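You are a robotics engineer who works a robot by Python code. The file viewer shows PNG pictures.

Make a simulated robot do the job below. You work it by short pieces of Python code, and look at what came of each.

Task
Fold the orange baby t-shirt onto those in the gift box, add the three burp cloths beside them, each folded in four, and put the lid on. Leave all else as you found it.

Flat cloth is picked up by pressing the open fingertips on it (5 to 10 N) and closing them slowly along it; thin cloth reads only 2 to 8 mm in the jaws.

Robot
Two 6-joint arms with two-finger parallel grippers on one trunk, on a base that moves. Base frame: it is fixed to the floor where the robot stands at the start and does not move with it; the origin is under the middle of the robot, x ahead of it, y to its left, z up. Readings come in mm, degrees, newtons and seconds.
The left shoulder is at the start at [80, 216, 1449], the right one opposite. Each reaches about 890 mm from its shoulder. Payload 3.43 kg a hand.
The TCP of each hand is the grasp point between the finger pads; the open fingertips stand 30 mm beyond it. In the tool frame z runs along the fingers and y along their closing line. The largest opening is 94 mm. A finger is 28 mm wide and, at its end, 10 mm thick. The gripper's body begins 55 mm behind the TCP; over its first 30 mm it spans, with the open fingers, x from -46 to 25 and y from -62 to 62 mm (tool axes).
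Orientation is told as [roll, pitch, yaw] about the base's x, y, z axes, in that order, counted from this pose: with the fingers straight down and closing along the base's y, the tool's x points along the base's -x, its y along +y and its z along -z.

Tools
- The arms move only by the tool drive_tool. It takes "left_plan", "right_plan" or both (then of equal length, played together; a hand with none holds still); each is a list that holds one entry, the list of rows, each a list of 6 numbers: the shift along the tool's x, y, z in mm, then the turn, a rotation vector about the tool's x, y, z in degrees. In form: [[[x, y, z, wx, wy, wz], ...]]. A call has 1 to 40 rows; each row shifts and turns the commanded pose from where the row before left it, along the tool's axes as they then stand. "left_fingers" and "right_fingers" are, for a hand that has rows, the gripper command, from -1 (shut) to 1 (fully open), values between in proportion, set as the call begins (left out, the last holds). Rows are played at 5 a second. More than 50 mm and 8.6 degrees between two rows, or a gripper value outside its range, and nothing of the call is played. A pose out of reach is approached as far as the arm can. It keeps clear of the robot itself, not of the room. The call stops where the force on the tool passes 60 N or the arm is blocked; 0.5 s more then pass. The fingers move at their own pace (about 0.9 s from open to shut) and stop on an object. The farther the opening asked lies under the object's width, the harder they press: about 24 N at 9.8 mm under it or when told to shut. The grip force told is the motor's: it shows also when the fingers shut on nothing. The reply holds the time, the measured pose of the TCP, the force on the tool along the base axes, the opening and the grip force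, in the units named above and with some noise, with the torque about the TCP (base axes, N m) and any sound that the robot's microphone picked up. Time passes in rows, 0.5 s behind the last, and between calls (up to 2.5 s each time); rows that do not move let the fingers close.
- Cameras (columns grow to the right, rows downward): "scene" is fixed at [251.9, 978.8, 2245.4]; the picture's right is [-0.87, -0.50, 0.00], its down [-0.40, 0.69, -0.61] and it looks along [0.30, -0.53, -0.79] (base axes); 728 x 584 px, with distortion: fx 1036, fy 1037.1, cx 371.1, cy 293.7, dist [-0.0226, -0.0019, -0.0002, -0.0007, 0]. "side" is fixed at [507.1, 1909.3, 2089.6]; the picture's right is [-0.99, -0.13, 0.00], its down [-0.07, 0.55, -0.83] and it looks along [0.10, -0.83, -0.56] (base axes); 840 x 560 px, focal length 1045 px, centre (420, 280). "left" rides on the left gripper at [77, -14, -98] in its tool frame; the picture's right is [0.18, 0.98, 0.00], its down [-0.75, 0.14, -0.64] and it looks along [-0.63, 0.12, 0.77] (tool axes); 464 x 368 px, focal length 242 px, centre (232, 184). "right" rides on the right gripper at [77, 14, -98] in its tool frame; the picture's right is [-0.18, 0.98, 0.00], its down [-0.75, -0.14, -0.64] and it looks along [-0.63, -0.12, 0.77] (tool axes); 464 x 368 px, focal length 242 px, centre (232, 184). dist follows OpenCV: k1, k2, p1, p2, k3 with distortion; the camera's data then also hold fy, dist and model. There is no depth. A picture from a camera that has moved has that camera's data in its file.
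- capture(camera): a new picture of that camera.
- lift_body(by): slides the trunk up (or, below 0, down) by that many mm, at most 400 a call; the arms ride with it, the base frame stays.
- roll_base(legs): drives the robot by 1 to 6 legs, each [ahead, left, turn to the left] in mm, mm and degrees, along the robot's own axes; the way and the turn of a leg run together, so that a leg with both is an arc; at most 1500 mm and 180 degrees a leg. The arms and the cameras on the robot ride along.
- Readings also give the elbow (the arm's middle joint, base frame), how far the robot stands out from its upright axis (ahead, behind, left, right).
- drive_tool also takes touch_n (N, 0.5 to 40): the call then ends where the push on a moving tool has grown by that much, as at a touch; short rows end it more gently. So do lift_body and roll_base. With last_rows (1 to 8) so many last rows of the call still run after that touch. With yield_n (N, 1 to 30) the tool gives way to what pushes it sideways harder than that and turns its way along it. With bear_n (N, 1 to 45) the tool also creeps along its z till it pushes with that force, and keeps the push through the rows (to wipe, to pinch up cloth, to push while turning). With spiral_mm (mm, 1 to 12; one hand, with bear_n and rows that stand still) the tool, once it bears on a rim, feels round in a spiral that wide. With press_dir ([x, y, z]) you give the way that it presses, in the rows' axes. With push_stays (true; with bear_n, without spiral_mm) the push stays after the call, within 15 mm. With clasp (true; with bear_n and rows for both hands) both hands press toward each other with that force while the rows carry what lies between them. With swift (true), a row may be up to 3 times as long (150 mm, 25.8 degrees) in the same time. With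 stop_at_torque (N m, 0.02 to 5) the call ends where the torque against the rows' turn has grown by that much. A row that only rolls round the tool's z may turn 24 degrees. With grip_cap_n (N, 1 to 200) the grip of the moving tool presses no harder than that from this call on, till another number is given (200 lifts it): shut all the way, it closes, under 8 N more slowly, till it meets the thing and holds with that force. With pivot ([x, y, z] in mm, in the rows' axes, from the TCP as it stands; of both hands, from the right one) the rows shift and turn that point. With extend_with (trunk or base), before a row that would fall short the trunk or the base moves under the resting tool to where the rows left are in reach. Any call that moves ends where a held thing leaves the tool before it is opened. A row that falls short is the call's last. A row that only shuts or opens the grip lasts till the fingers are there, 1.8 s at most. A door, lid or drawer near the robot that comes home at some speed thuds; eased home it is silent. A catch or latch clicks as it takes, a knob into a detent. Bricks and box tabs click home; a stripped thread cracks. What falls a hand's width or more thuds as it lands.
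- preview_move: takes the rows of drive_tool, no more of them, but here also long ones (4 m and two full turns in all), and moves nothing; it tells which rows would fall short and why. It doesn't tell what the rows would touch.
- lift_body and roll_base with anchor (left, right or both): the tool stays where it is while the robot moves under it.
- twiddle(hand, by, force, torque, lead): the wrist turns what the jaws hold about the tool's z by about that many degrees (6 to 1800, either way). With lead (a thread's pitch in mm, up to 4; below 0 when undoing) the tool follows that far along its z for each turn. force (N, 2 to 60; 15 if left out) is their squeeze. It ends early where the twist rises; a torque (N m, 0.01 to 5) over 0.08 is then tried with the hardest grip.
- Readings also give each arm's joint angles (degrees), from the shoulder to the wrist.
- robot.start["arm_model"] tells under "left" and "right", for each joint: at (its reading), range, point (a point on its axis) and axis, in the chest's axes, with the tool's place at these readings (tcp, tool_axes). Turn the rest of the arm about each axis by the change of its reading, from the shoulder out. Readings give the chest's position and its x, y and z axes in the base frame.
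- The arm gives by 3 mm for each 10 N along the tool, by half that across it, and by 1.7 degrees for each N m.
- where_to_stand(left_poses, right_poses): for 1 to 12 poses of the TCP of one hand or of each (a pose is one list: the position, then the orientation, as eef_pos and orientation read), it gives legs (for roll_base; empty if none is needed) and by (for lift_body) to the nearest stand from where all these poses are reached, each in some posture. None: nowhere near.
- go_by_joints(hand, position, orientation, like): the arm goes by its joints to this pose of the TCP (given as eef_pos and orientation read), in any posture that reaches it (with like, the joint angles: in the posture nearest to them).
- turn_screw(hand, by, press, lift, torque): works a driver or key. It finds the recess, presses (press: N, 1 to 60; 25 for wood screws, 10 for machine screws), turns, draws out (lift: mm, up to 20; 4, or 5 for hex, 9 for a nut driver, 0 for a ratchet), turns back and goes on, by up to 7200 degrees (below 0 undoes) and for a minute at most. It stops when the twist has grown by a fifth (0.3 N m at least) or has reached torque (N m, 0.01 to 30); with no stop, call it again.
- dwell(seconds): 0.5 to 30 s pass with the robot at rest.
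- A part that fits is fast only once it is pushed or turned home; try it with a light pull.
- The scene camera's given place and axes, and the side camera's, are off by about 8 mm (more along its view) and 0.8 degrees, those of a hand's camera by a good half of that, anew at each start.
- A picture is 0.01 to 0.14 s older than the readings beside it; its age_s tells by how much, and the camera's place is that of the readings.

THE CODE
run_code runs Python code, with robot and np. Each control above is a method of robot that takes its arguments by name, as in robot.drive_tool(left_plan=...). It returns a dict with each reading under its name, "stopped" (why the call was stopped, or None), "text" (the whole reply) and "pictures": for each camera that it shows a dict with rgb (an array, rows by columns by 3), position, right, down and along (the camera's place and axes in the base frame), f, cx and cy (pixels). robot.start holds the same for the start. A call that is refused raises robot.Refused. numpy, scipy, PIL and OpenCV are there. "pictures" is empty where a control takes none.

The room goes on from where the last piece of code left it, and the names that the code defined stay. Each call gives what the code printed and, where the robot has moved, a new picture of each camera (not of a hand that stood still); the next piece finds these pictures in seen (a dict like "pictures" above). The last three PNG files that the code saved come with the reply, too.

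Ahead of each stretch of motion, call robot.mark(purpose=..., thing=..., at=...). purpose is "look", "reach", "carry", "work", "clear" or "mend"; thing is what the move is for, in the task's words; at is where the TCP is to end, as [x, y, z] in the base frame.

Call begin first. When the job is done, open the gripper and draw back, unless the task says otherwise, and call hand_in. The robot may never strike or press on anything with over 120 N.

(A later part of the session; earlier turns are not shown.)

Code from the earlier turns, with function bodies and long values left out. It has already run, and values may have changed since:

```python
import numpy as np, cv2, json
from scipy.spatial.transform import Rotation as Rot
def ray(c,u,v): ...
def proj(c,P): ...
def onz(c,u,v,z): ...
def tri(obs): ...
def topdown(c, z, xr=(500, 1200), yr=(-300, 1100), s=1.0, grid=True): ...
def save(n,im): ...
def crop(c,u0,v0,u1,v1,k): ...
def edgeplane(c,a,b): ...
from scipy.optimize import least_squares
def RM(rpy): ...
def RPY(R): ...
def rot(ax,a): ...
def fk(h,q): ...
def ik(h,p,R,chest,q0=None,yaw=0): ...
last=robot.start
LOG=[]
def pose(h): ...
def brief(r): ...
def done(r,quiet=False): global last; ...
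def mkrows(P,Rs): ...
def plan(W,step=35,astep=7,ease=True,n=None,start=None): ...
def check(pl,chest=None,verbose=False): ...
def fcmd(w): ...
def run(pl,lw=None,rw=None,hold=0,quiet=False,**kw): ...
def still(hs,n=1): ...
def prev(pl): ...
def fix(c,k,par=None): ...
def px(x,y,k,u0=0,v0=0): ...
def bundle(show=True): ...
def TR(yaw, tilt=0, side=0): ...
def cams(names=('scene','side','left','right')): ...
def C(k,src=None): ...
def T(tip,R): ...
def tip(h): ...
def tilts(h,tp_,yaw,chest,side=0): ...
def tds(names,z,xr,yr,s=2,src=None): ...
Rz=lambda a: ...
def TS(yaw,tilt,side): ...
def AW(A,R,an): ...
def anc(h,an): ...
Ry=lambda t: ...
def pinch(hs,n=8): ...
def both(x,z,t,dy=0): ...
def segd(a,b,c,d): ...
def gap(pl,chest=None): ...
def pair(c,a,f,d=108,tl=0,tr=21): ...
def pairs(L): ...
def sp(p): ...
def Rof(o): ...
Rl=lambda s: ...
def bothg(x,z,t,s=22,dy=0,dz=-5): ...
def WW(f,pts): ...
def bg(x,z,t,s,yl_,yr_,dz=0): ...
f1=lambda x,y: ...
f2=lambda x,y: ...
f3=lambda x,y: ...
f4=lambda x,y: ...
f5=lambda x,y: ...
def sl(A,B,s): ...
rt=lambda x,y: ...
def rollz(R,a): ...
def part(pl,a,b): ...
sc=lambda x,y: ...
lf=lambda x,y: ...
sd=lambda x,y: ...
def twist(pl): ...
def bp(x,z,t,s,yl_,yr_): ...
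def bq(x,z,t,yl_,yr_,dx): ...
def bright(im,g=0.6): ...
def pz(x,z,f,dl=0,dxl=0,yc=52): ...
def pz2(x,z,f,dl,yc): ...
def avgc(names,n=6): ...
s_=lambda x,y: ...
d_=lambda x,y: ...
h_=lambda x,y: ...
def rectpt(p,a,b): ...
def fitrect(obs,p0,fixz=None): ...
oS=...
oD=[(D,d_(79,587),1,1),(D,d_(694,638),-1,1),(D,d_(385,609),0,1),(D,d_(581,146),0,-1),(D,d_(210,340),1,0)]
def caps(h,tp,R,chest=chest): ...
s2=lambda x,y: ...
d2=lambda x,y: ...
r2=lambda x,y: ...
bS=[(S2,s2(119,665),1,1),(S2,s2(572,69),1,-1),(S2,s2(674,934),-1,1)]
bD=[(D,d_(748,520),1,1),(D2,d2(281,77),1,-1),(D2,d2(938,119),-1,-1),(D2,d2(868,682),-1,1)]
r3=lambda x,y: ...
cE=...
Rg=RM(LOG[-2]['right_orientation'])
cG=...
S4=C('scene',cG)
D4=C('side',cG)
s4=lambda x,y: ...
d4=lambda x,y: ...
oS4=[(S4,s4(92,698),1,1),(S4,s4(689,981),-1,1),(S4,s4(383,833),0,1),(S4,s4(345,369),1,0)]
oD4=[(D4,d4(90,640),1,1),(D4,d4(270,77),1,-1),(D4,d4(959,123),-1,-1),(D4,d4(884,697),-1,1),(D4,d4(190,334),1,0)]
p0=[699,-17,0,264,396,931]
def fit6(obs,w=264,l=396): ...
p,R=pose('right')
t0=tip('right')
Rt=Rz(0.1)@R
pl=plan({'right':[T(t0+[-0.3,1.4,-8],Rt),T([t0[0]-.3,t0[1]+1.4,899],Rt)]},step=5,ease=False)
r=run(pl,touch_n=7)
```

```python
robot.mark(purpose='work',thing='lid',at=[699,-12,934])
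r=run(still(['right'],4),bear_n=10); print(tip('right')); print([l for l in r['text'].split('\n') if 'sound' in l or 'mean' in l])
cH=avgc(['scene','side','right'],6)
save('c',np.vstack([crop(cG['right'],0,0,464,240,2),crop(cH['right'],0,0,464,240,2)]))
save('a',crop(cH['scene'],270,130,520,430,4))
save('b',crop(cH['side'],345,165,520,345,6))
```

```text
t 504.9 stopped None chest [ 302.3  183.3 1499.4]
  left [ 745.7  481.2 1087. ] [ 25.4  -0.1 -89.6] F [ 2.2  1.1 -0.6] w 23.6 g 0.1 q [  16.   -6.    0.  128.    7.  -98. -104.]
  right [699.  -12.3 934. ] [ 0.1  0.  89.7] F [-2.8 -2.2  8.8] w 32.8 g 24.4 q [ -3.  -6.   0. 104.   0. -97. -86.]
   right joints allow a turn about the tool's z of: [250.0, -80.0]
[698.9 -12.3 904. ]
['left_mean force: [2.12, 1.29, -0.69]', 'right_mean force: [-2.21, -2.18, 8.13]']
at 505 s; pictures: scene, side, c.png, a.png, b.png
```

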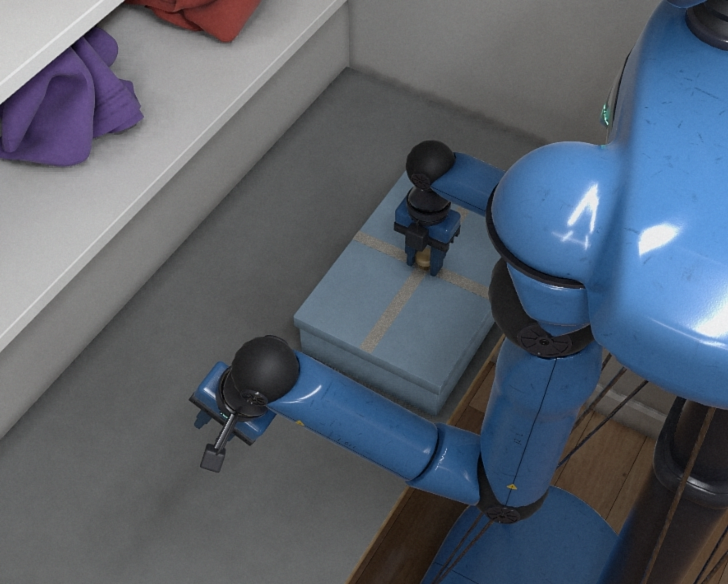

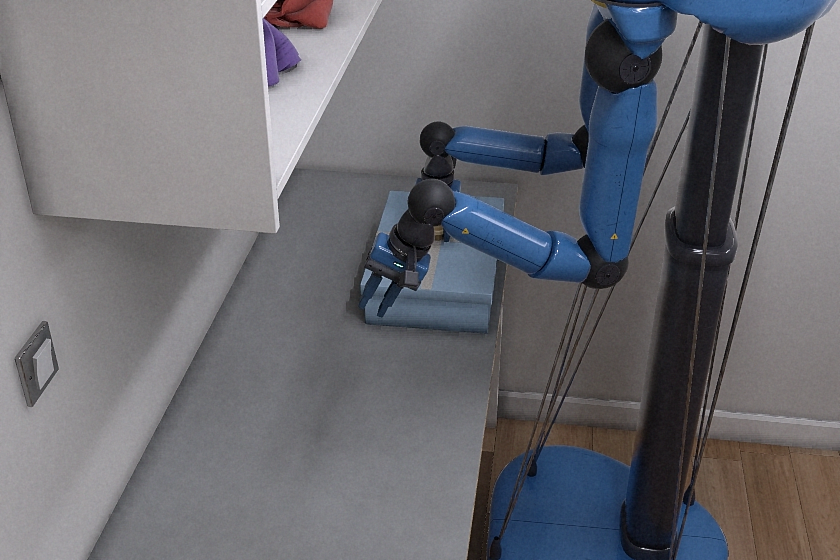

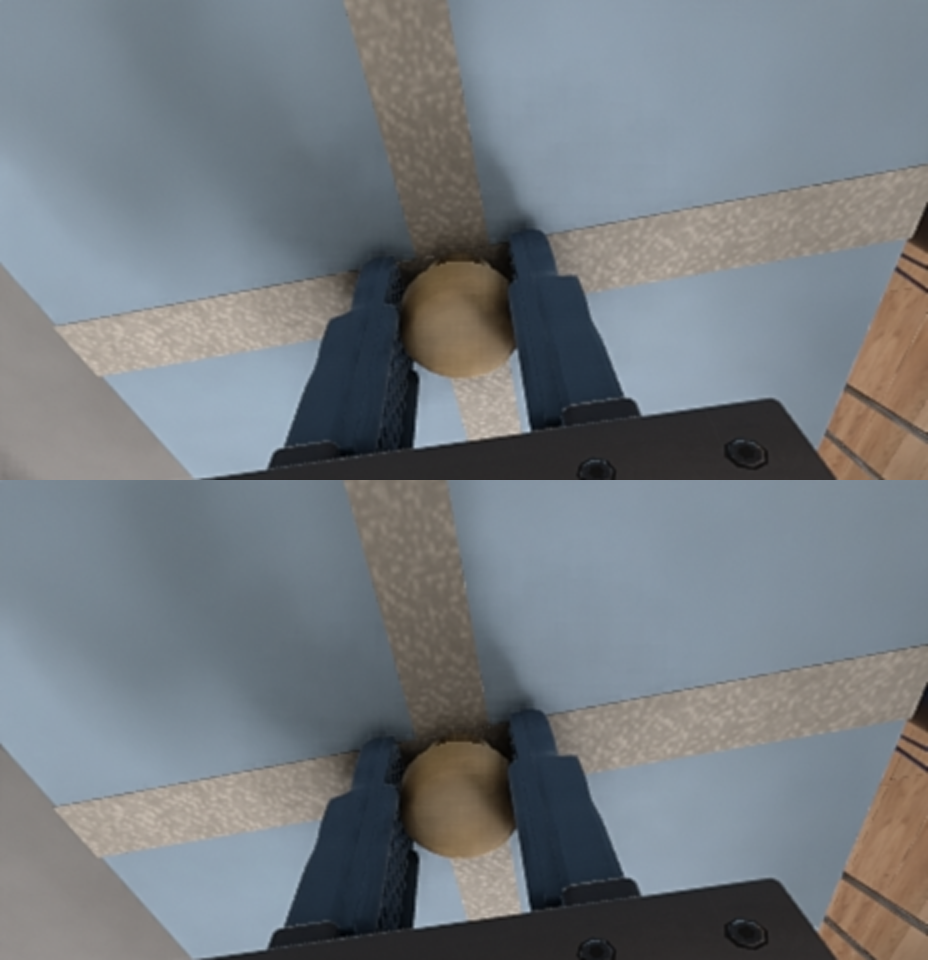

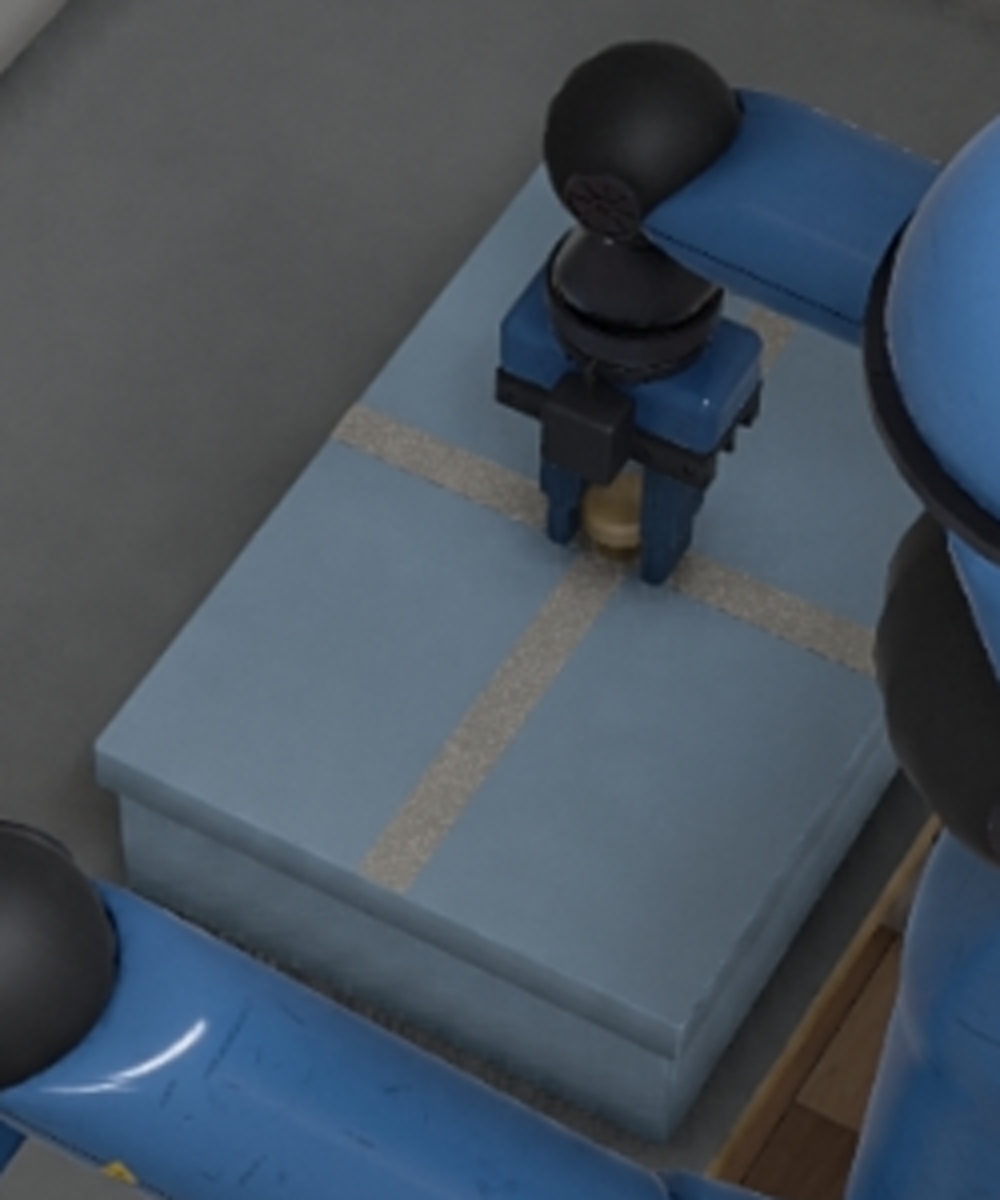

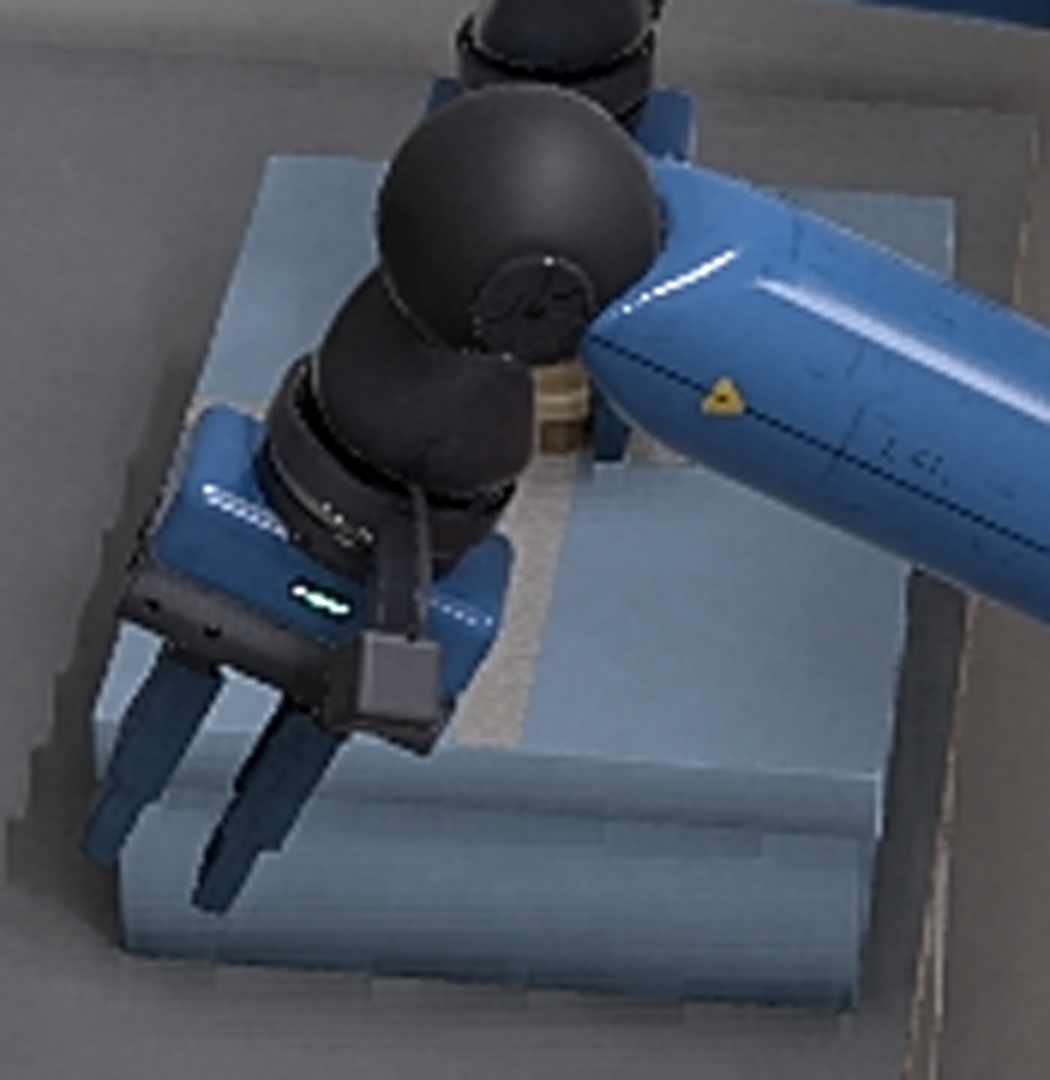

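```python
robot.mark(purpose='clear',thing='lid',at=[650,-60,1098])
p,R=pose('right'); t0=tip('right')
pl=plan({'right':[(p+[0,0,2],R)]},n=2,ease=False)
run(pl,rw=64,quiet=True); print(last['right_width'])
pl=plan({'right':[T(t0+[0,0,50],R),T((685,-30,1015),TR(90,12)),T((662,-60,1070),TR(90,25))]},step=26,astep=5)
check(pl); gap(pl)
r=robot.preview_move(**{h+'_plan':[v[0][:40]] for h,v in pl.items()}); print(r['text'])
if 'every row' in r['text'] and last['right_width']>50:
    r=run(pl); print(tip('right'))
    cI=avgc(['scene','side','right'],6)
    save('a',crop(cI['scene'],270,130,520,430,4))
    save('b',crop(cI['side'],345,165,520,345,6))
```

```text
63.2
right rows 9 max err 0.0 at 5 lowest elbow [ 382.1  -32.3 1135.3] q min [  -3.  -23.    0.  104.   -0. -108.  -98.] max [  9.  -6.   0. 144.   4. -96. -86.]
gap fore-fore 427 fore-hand 484 hand-hand 493
every row is in reach
t 508.2 stopped None chest [ 303.1  183.1 1499.4]
  left [ 746.3  481.2 1087.2] [ 25.4  -0.1 -89.6] F [ 1.7  1.3 -1. ] w 23.6 g 0.0 q [  16.   -6.    0.  128.    7.  -98. -104.]
  right [ 650.3  -60.6 1096.7] [-24.9   0.1  90. ] F [ 0.2 -1.5  0.2] w 63.8 g 0.1 q [  9. -23.   0. 144.   4. -96. -98.]
   right joints allow a turn about the tool's z of: [270.0, -70.0]
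[ 662.9  -60.6 1069.5]
at 508 s; pictures: scene, right, side, a.png, b.png
```

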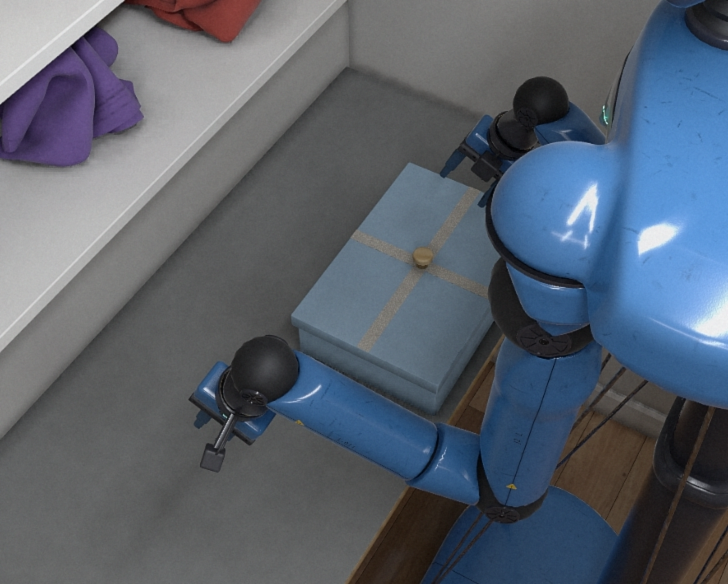

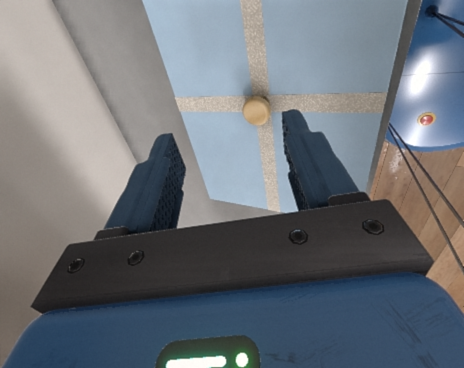

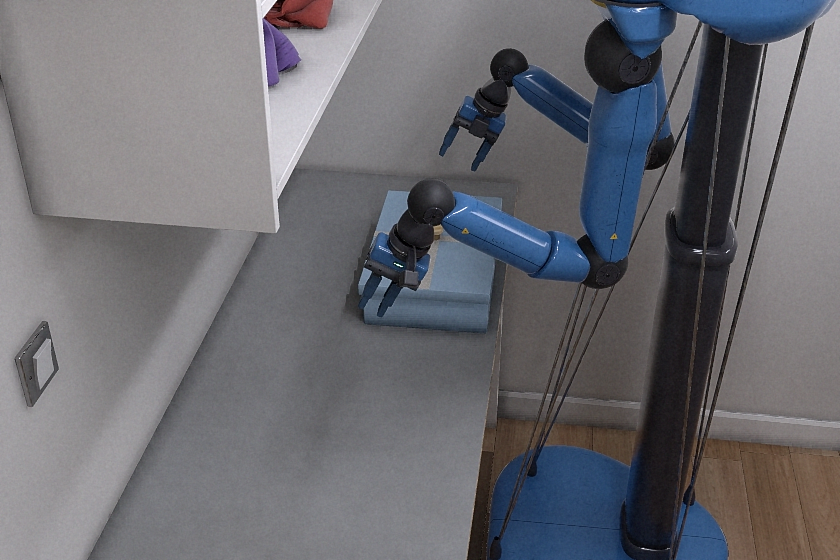

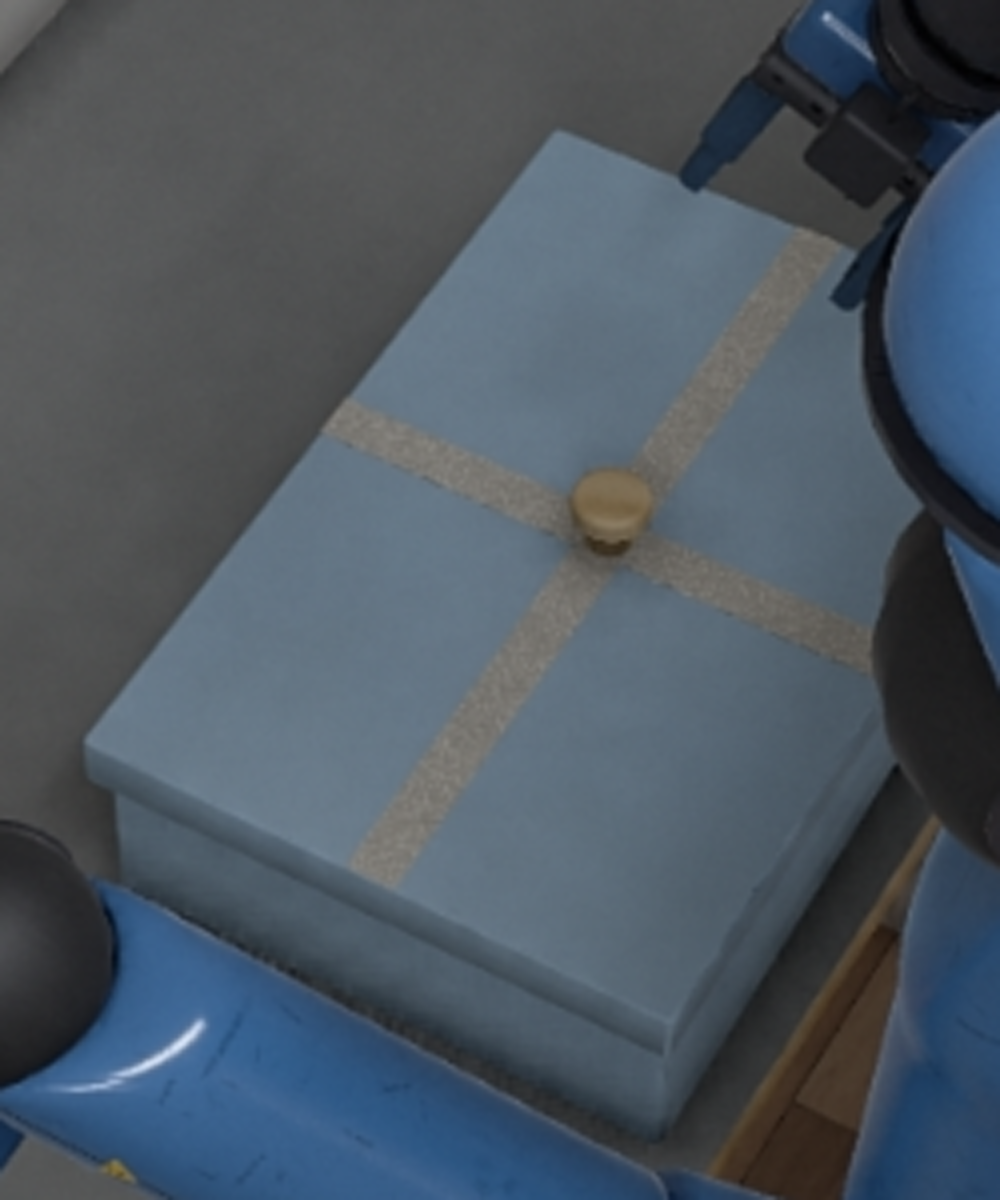

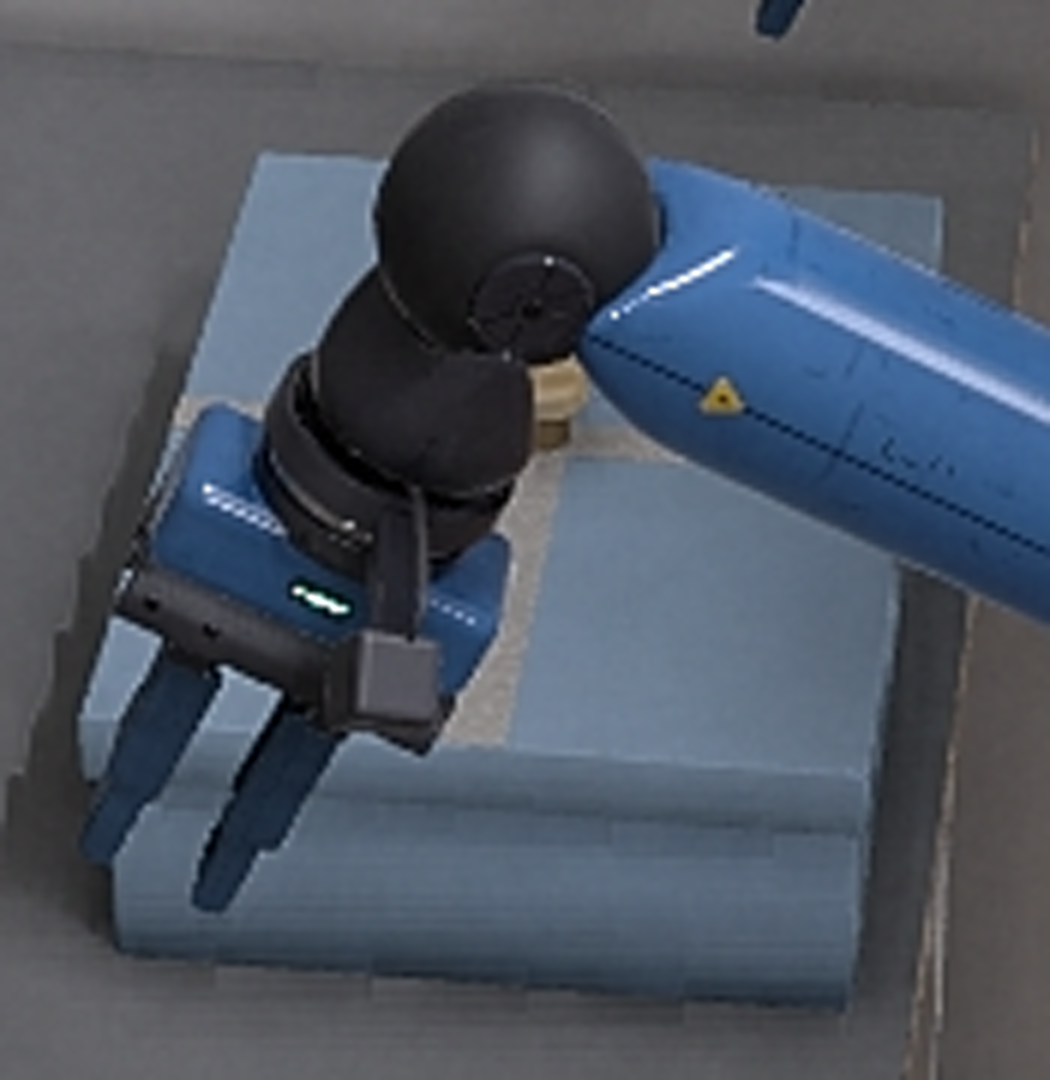

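```python
S5=C('scene',cI);D5=C('side',cI)
o5=[(S5,s4(84,743),1,1),(S5,s4(559,128),1,-1),(S5,s4(671,1018),-1,1),(S5,s4(373,878),0,1),(S5,s4(336,414),1,0),(S5,s4(819,235),0,-1),
    (D5,d4(79,717),1,1),(D5,d4(260,152),1,-1),(D5,d4(944,197),-1,-1),(D5,d4(868,772),-1,1)]
print('lid 6dof',*fit6(o5,265.5,397.5))
print('box bottom NL before/after',tri([(S4,*s4(664,1138)),(D4,*d4(858,1008))])[0],tri([(S5,*s4(660,1137)),(D5,*d4(851,1008))])[0])
st=robot.start['pictures']
save('a',np.hstack([st['scene']['rgb'],cI['scene']['rgb']]))
save('b',np.hstack([st['side']['rgb'],cI['side']['rgb']]))
print(max(np.linalg.norm(r_[h+'_contact_force']) for r_ in LOG for h in ['left','right']))
print(set(l for r_ in LOG for l in r_['text'].split('\n') if 'sound' in l.lower()))
```

```text
lid 6dof [704.3 -17.2 900.3   0.2   0.3  -0.3] [ 0.3 -1.  -0.3  0.   0.3  1.  -0.8 -0.3 -0.1  0.8  1.2  0.3  0.7 -0.2 -0.1  0.3 -1.1 -0.8 -0.3  0.2]
box bottom NL before/after [573.2 171.9 797.2] [575.3 171.9 796.8]
11.259662517144998
set()
at 508 s; pictures: a.png, b.png
```

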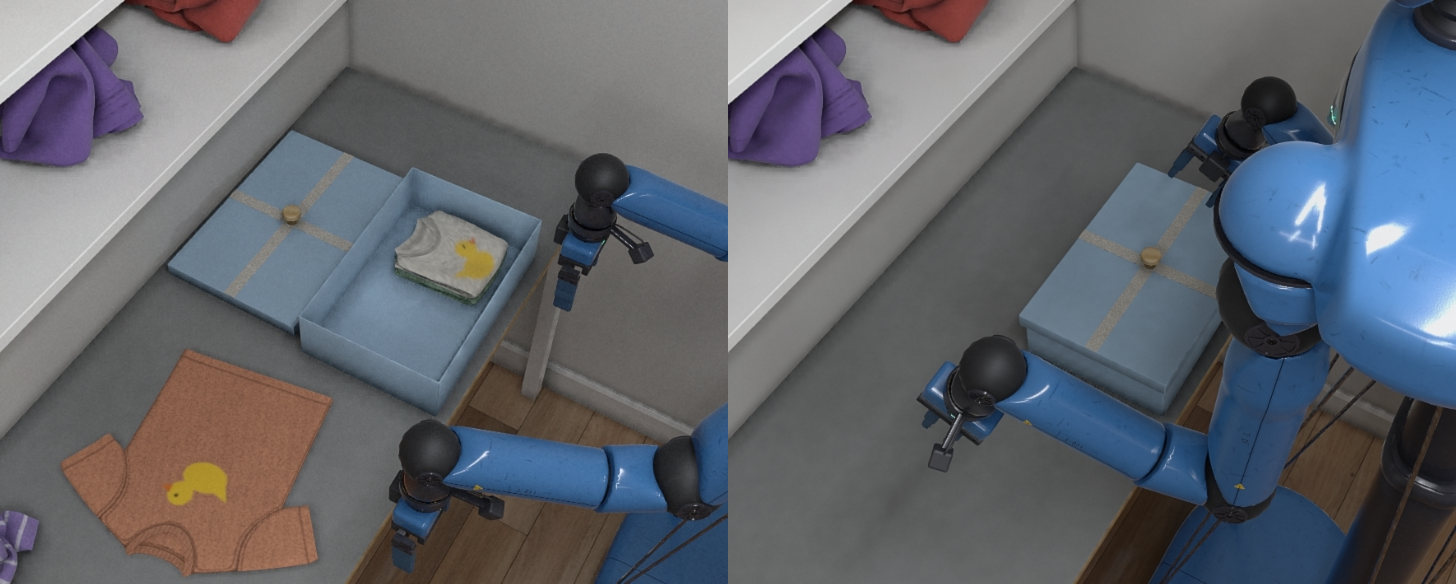

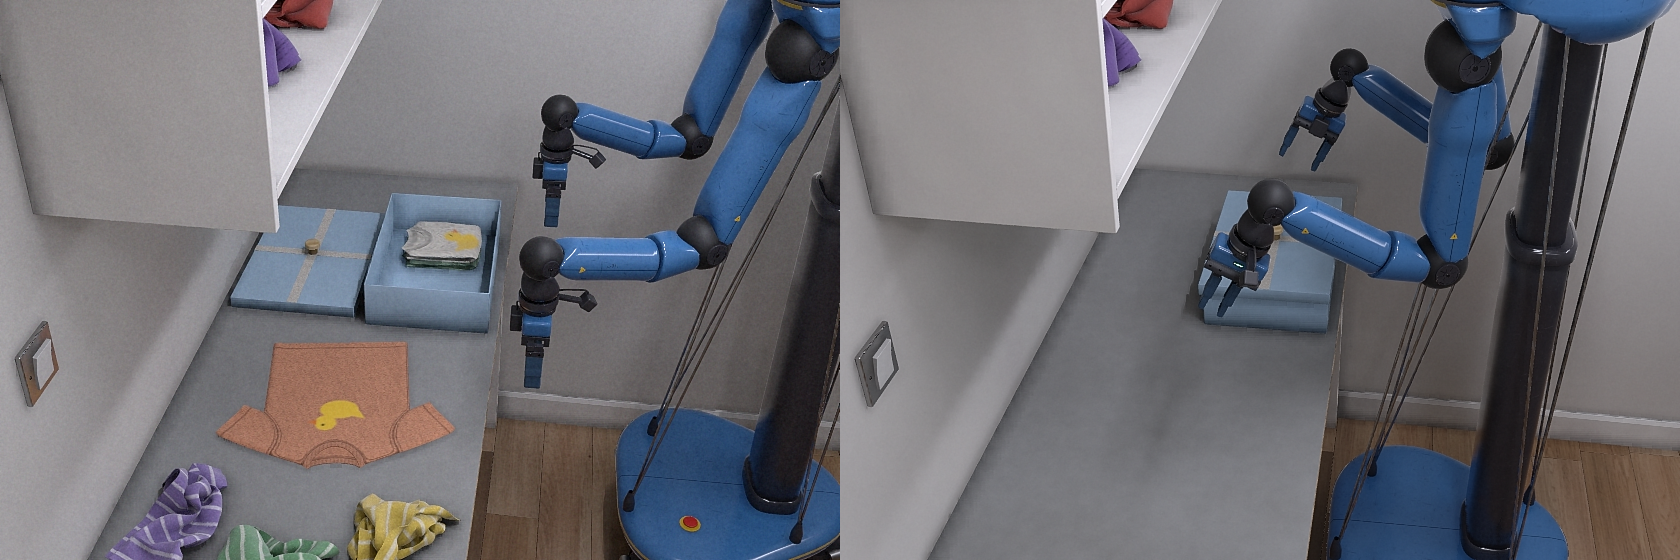

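Request:
hand_in()

```text
Handed in.
```

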